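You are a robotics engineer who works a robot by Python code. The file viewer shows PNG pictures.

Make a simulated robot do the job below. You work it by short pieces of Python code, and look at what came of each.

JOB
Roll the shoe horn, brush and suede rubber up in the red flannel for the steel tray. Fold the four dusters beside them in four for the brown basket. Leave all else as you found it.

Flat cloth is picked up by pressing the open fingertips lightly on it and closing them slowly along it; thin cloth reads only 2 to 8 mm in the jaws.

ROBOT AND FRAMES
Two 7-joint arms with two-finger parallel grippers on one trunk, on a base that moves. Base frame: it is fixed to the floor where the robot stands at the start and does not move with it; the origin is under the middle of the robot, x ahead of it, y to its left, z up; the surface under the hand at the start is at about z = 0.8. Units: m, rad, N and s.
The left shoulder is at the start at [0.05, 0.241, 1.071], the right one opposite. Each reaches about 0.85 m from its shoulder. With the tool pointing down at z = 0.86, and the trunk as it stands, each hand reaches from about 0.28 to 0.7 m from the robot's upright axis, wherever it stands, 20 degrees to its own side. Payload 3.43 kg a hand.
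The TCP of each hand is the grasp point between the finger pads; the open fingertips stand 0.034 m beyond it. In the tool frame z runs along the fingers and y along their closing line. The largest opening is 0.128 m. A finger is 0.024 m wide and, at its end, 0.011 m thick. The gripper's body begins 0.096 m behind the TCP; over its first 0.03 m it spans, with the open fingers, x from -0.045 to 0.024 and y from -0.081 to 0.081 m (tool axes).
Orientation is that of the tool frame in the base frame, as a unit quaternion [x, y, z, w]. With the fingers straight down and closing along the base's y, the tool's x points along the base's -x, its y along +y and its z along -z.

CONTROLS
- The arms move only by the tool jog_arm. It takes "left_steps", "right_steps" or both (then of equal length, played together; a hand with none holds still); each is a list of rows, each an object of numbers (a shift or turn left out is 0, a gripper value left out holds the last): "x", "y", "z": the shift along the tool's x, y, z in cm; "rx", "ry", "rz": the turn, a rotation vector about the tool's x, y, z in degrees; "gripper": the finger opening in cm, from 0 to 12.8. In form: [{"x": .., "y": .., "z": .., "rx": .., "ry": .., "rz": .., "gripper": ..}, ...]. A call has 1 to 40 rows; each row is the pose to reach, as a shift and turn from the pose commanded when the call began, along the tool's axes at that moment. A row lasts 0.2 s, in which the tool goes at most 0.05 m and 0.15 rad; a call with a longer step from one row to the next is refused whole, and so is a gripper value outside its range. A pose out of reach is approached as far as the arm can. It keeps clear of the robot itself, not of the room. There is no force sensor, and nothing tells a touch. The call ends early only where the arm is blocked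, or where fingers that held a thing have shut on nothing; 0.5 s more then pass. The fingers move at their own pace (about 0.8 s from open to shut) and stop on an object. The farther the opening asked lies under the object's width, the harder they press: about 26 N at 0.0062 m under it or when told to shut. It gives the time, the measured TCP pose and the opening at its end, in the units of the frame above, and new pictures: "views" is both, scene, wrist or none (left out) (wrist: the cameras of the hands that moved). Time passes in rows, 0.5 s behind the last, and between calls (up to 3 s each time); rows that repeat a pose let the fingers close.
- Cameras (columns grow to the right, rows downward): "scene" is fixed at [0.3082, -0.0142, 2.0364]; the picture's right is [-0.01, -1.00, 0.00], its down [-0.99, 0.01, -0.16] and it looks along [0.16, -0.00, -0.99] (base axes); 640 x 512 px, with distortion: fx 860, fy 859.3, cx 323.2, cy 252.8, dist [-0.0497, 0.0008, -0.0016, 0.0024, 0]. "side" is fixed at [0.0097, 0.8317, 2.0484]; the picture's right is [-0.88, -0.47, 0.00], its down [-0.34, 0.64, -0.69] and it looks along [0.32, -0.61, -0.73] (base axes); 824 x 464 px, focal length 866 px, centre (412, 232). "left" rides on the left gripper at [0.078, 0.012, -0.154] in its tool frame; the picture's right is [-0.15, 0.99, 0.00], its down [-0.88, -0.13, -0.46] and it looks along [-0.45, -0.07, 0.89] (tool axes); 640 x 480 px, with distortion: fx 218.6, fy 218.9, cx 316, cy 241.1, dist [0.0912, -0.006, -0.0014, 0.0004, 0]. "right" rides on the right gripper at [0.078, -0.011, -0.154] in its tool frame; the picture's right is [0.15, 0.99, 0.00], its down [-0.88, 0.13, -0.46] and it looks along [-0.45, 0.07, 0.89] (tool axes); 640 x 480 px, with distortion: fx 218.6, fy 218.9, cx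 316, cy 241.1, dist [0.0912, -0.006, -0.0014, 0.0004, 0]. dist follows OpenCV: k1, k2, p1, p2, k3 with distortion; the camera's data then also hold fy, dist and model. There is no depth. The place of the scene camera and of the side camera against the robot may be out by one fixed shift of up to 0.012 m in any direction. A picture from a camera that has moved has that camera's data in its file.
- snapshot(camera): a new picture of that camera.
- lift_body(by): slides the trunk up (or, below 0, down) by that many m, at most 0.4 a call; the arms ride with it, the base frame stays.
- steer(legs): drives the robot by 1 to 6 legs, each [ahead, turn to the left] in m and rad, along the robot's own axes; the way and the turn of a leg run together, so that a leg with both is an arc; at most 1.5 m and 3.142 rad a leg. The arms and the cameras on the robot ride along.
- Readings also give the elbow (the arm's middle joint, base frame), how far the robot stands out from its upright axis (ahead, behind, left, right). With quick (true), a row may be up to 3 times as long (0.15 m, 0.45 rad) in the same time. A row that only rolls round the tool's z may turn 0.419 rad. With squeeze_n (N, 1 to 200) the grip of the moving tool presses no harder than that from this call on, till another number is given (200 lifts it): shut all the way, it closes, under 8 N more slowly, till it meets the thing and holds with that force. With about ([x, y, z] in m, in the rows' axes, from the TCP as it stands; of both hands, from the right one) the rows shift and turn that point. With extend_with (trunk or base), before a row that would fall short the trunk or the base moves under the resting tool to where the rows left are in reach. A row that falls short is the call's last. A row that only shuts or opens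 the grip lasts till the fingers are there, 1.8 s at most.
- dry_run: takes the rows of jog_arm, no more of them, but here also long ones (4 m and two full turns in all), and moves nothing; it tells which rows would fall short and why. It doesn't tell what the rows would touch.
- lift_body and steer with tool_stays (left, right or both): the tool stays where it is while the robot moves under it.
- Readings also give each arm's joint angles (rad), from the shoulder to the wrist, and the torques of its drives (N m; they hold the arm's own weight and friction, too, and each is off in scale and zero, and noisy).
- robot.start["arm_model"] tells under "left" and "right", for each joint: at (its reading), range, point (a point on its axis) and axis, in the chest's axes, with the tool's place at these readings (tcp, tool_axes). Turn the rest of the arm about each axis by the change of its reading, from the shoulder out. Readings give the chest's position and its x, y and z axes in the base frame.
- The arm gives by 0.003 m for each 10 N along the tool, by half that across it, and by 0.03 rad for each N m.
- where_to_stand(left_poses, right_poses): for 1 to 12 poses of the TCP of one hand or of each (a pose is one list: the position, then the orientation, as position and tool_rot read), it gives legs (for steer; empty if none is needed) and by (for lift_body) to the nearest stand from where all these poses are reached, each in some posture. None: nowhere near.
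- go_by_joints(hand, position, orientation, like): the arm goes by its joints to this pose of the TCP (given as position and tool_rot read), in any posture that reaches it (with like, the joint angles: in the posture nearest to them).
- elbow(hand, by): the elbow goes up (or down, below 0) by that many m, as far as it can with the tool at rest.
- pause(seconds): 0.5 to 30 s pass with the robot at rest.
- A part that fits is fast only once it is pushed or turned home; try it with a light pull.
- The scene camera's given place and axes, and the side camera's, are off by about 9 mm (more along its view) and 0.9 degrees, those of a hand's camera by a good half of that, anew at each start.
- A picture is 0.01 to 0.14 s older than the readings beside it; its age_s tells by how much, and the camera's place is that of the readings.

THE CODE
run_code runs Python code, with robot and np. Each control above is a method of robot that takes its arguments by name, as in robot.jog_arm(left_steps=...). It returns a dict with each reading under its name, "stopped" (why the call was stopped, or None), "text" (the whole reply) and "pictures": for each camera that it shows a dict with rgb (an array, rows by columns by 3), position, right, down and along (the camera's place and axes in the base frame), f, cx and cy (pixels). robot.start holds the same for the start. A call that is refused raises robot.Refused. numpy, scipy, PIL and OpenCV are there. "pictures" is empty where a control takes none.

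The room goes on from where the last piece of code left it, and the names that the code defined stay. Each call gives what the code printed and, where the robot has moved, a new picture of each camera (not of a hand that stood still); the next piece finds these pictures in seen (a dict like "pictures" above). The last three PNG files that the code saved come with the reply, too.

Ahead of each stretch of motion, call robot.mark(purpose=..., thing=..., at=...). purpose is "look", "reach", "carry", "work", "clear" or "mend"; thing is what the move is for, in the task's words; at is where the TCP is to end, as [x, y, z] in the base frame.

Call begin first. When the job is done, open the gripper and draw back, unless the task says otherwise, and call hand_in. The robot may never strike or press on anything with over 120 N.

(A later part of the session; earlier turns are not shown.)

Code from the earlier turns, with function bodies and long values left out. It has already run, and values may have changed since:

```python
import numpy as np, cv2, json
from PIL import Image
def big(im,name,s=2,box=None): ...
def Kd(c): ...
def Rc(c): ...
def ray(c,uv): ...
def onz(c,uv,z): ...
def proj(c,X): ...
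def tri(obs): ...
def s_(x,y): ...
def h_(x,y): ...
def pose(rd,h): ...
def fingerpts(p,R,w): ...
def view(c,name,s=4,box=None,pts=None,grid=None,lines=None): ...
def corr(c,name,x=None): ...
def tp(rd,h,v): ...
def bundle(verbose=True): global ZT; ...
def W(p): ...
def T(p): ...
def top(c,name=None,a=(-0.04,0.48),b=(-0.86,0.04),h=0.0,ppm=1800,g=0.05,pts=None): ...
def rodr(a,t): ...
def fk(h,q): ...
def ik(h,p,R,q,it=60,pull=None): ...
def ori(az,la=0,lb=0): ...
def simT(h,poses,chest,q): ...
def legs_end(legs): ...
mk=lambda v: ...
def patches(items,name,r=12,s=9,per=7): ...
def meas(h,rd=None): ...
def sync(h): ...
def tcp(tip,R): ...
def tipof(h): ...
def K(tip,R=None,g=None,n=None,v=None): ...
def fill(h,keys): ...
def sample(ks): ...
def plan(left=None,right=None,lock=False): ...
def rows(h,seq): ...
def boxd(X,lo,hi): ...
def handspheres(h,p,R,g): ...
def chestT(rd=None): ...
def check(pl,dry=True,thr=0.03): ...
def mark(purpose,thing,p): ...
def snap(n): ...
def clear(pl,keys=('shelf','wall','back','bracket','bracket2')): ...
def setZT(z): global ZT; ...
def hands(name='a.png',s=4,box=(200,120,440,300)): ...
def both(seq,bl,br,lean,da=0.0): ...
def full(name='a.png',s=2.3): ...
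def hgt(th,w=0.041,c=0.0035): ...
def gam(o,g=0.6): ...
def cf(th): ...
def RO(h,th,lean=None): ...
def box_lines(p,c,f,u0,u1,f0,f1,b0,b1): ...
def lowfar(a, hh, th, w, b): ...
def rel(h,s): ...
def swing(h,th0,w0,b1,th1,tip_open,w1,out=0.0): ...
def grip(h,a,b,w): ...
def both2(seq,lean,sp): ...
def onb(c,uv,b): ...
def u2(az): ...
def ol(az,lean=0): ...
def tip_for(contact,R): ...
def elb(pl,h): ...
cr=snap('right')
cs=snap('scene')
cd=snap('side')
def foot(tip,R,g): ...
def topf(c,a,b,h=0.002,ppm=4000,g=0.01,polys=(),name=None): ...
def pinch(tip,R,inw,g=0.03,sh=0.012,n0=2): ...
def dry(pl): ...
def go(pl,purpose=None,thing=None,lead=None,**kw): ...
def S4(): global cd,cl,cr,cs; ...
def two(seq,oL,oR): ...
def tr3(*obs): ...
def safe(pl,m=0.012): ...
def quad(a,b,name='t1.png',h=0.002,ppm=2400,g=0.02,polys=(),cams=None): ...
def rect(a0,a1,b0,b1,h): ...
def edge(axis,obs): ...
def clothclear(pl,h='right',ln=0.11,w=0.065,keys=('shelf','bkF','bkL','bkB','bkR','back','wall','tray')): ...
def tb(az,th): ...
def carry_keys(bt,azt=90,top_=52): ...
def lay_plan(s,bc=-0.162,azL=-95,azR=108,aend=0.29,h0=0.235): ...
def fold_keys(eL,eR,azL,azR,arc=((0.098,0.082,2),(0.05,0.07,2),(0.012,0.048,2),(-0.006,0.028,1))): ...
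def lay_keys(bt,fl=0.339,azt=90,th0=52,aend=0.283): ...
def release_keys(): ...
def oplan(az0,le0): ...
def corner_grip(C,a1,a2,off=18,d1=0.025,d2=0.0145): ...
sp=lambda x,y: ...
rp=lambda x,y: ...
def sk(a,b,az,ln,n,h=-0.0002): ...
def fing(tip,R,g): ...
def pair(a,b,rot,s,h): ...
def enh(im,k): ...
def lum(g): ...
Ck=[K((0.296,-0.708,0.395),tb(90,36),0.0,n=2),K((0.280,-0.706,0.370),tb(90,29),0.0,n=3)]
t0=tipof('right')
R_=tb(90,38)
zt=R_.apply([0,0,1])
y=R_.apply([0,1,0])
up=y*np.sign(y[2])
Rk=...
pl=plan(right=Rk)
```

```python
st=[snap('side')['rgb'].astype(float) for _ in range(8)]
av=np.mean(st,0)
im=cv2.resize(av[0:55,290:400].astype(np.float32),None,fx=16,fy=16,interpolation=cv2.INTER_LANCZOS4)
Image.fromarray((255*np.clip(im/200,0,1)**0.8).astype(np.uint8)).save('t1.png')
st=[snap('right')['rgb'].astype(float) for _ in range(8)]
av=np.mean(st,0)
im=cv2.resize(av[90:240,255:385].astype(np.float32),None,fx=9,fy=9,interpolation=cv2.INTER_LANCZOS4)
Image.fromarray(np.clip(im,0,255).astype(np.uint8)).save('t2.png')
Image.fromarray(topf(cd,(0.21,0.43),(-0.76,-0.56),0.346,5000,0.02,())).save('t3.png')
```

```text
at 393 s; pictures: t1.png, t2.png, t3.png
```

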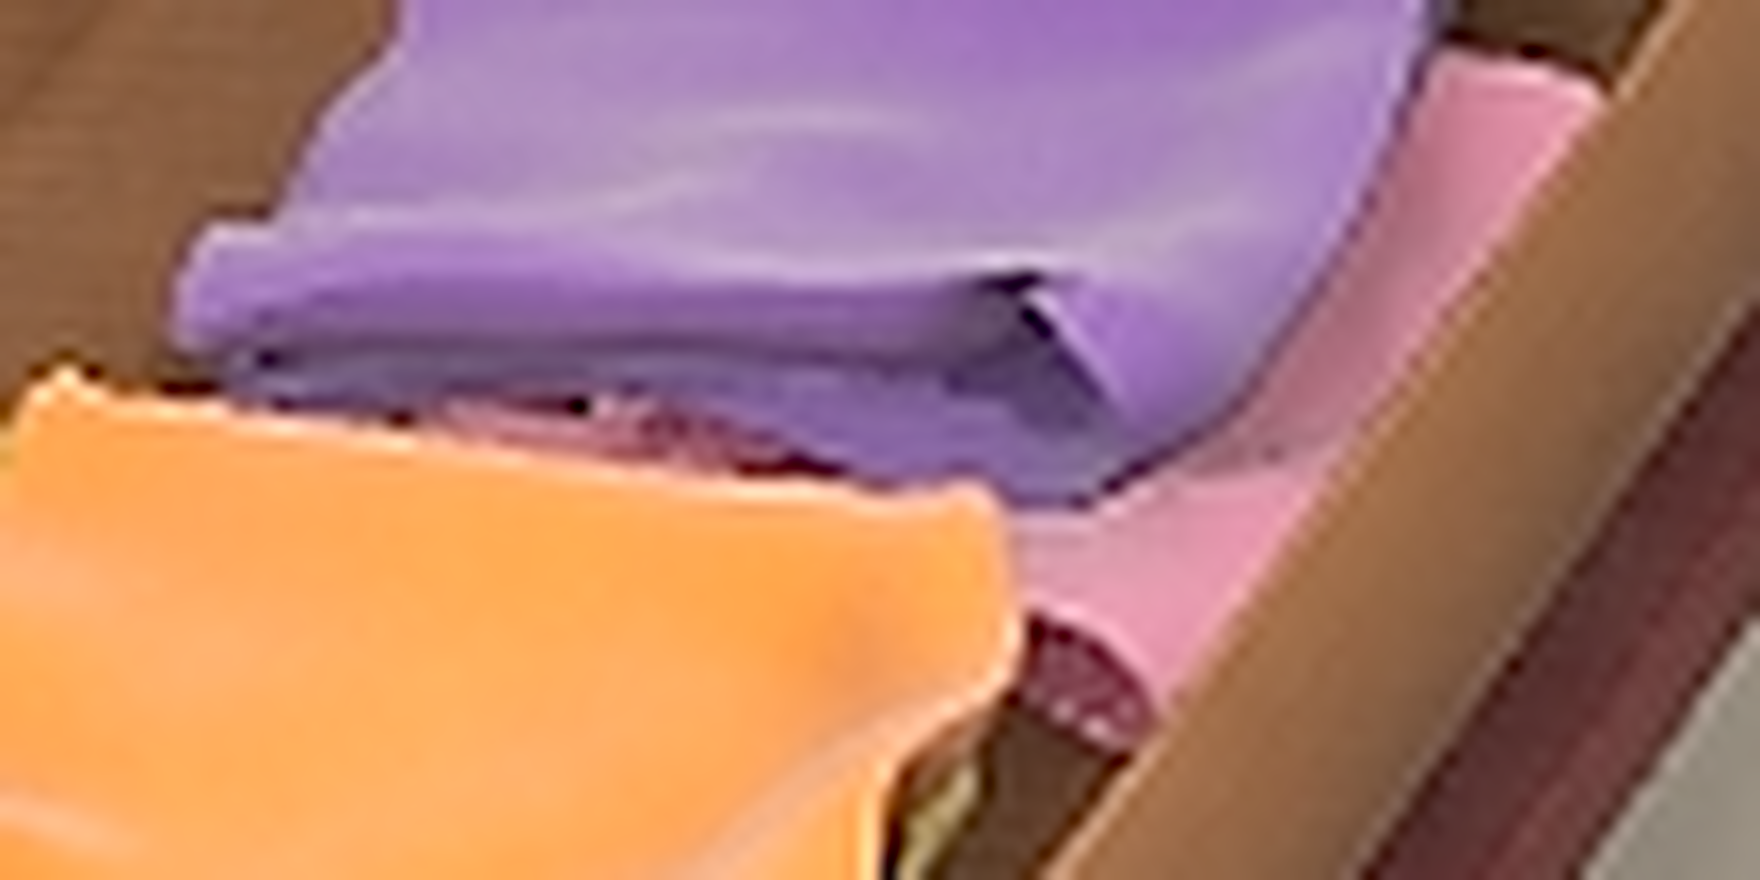

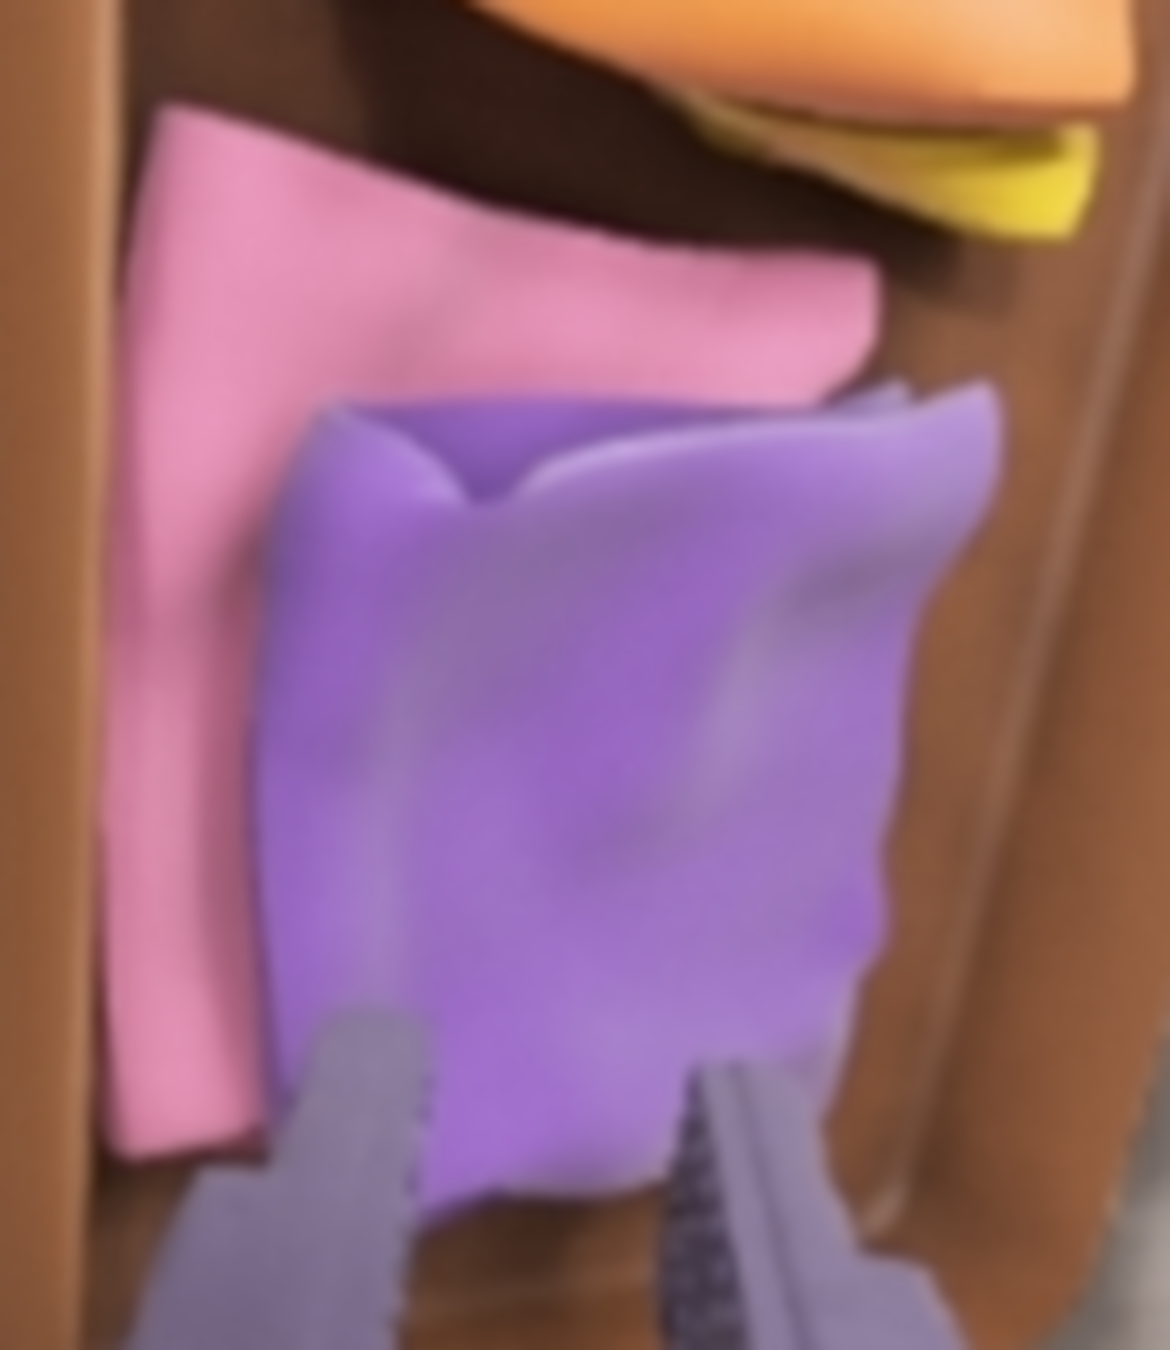

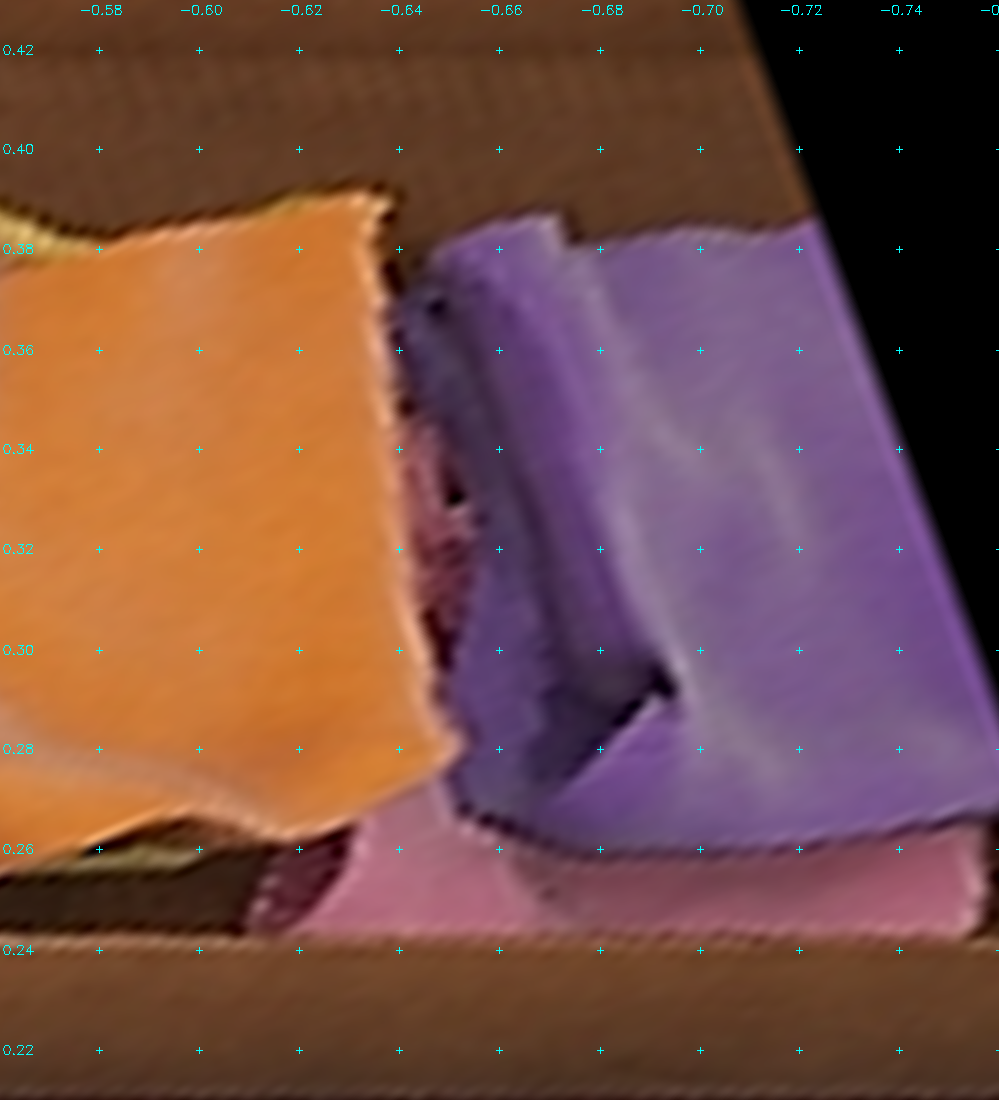

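```python
pl=plan(right=[K((0.15,-0.62,0.47),tb(90,42),0.07,n=5)]);check(pl,dry=False,thr=0.04);safe(pl,0.015)
rd=go(pl,'clear','purple duster')
S4()
p0=robot.start['pictures']
Image.fromarray(np.hstack([p0['scene']['rgb'],cs['rgb']])).resize((1920,768),Image.LANCZOS).save('t1.png')
Image.fromarray(np.vstack([p0['side']['rgb'],cd['rgb']])).resize((1236,1392),Image.LANCZOS).save('t2.png')
Image.fromarray(topf(cr,(0.19,0.45),(-0.81,-0.43),0.36,4000,0.02,())).save('t3.png')
print(rd['left_grip_width'],rd['right_grip_width'])
```

```text
right 5 rows; ikerr 0.000 lim 0.13 (6, 4) q [ 2.67  1.11 -1.62  1.37 -1.45  1.87 -1.31] near: {}
hands apart 0.519 at row 0
right t=394.4 tip [ 0.1518 -0.6211  0.47  ] off mm [ 1.8 -1.1 -0.1] rot 0.2 grip 0.0697 elbow [-0.18 -0.67  0.42] q [ 2.68  1.1  -1.64  1.36 -1.44  1.86 -1.31] tq [5.8, -10.73, 2.73, -2.13, -0.25, -0.59, 0.1]
0.0336 0.0697
at 394 s; pictures: scene, right, side, t1.png, t2.png, t3.png
```

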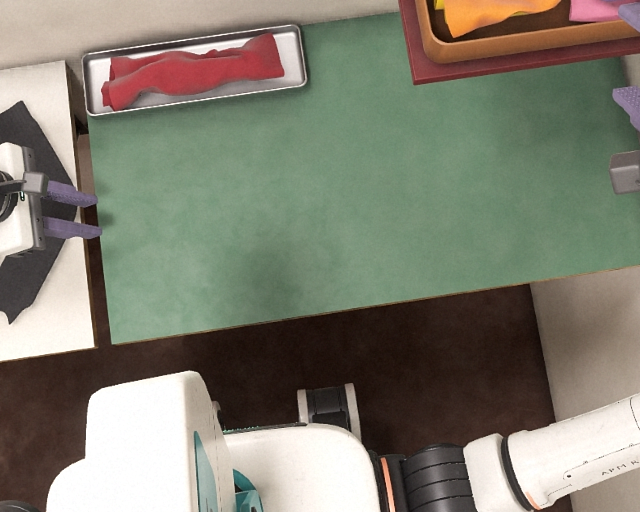

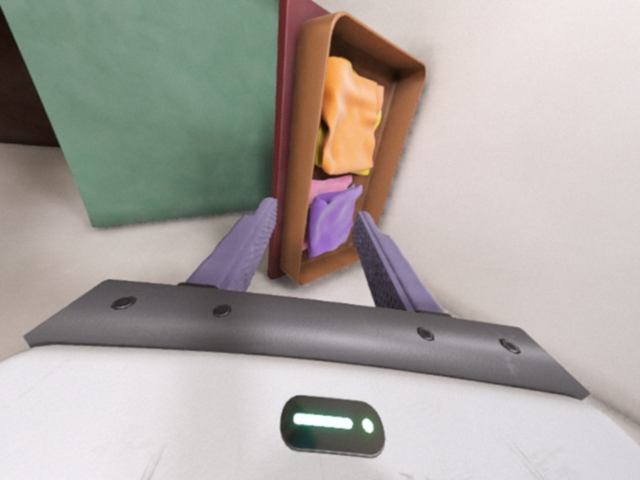

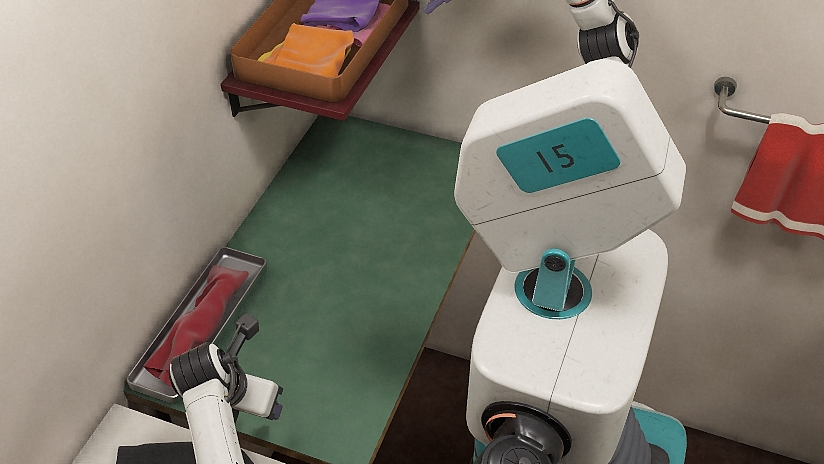

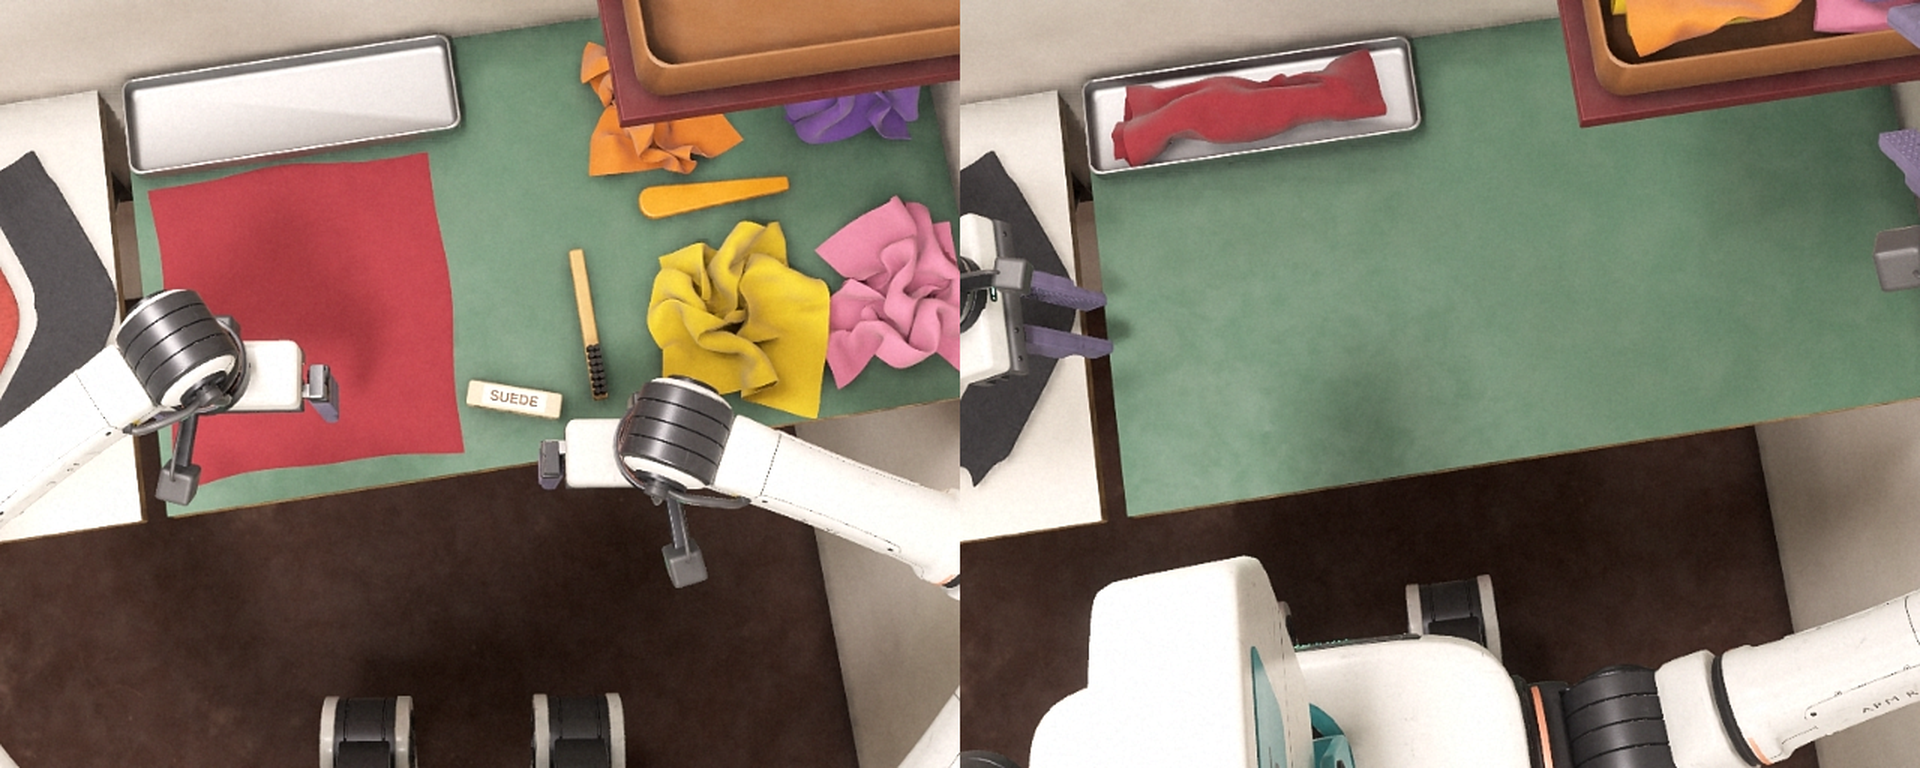

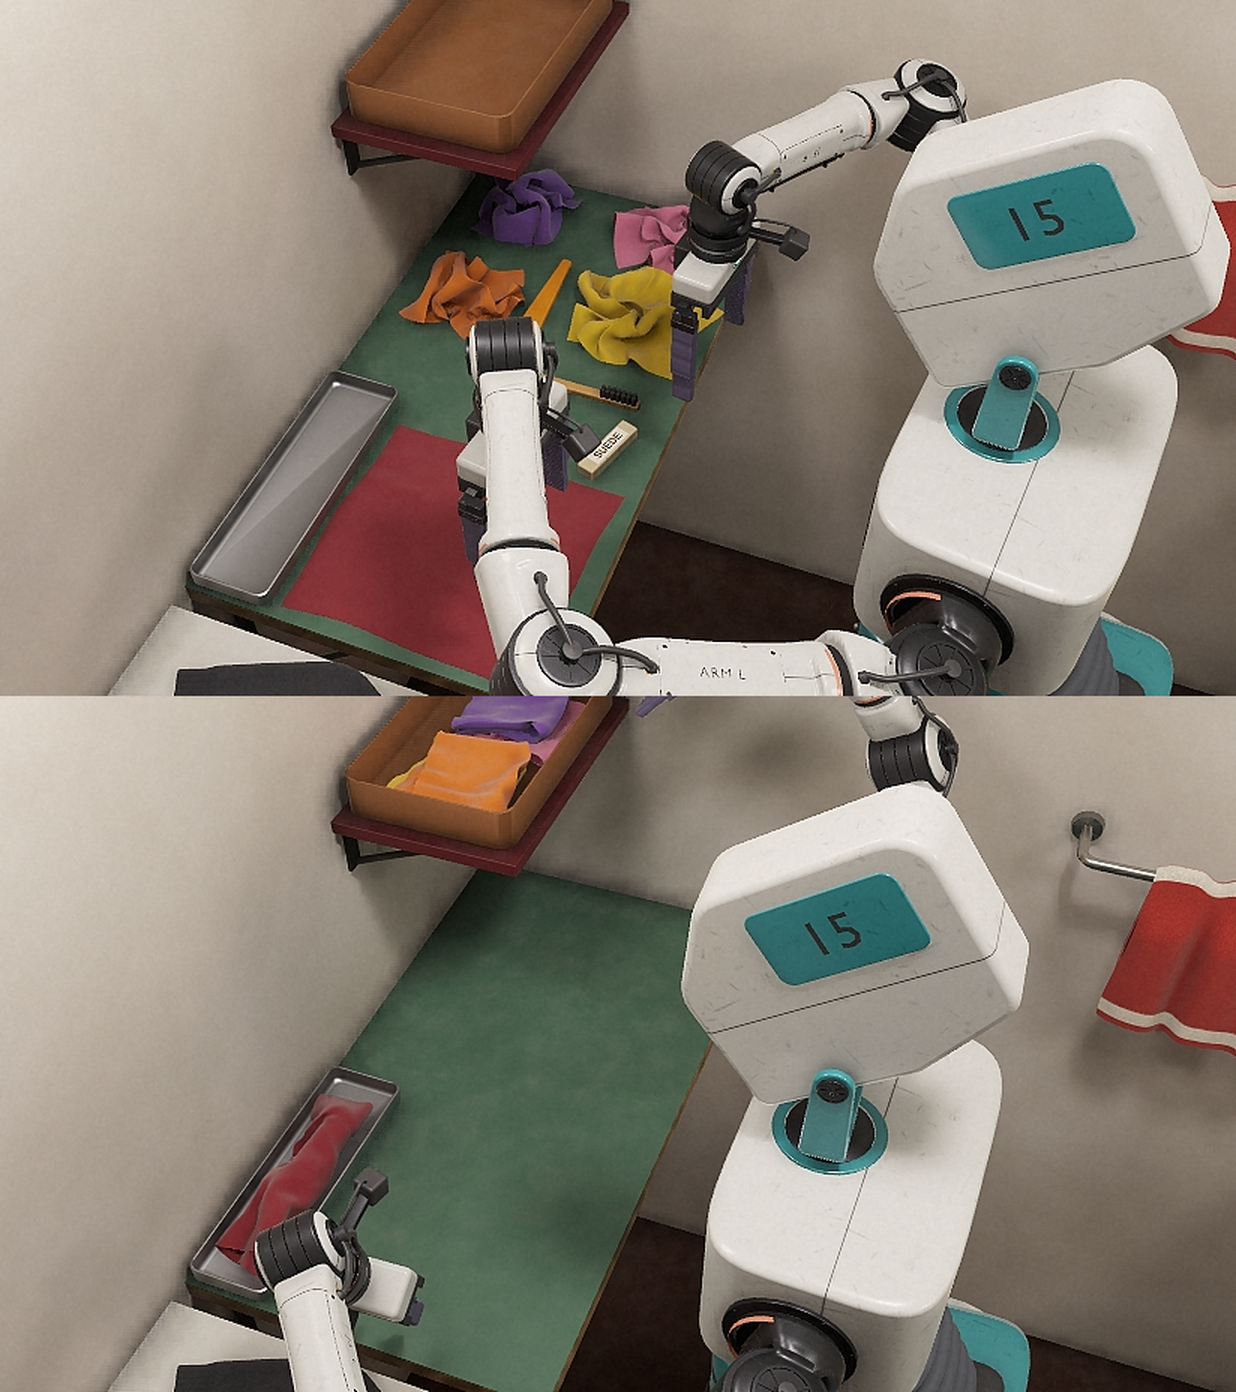

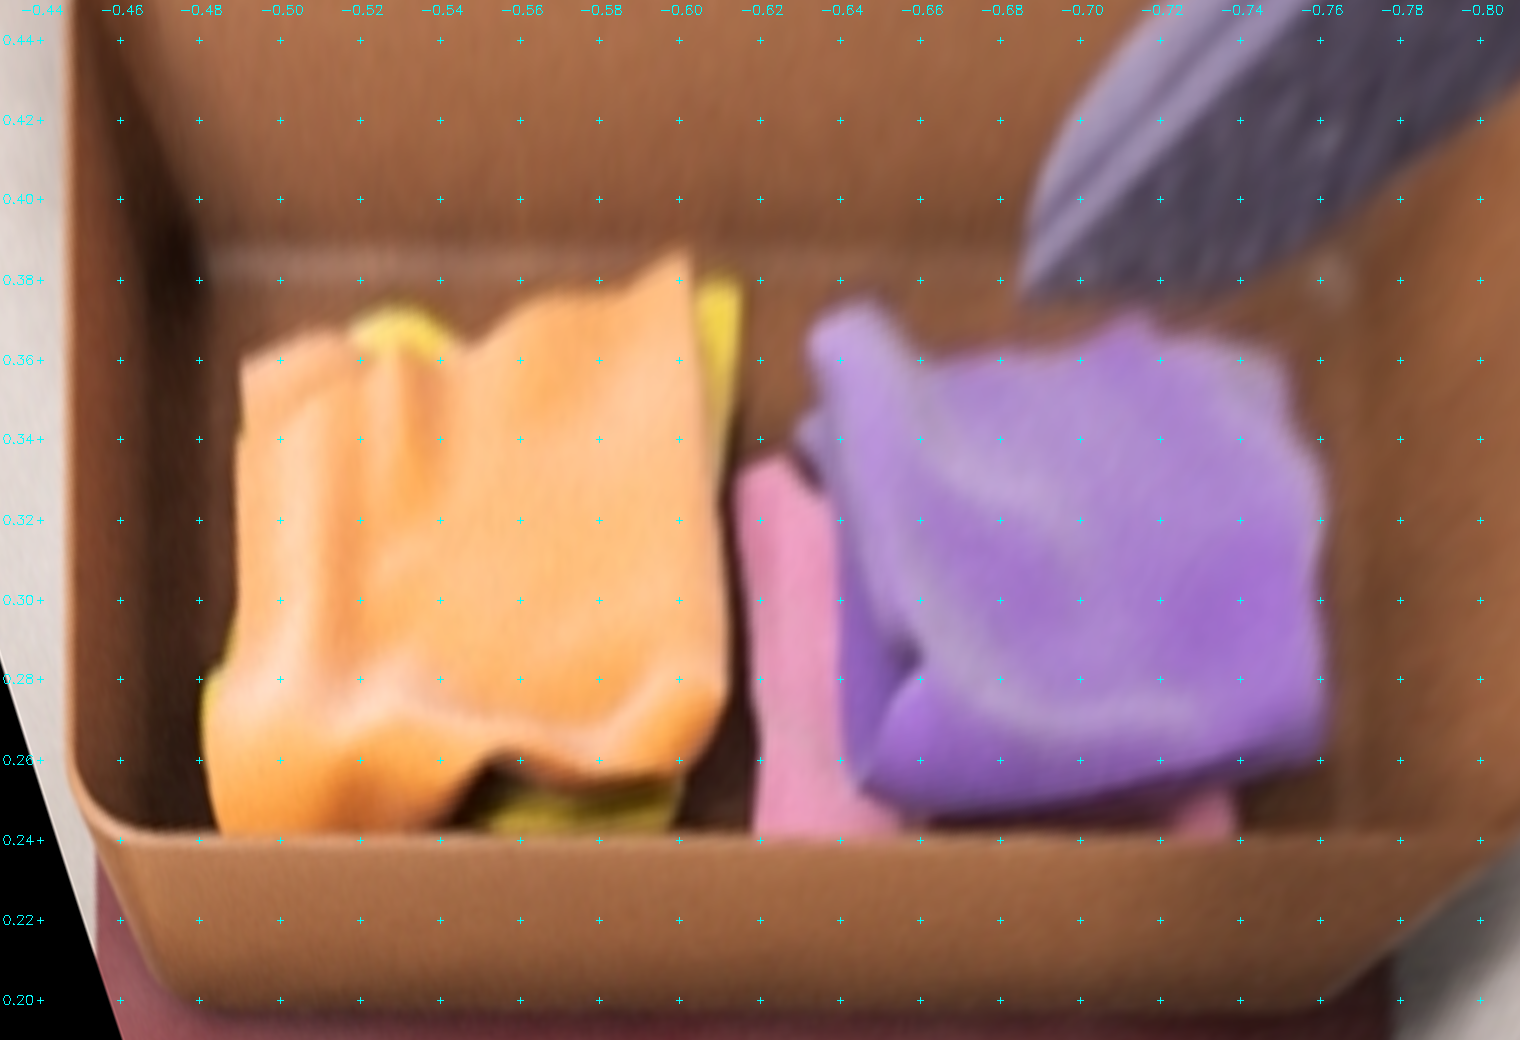

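Request:
hand_in()

```text
Handed in.
```

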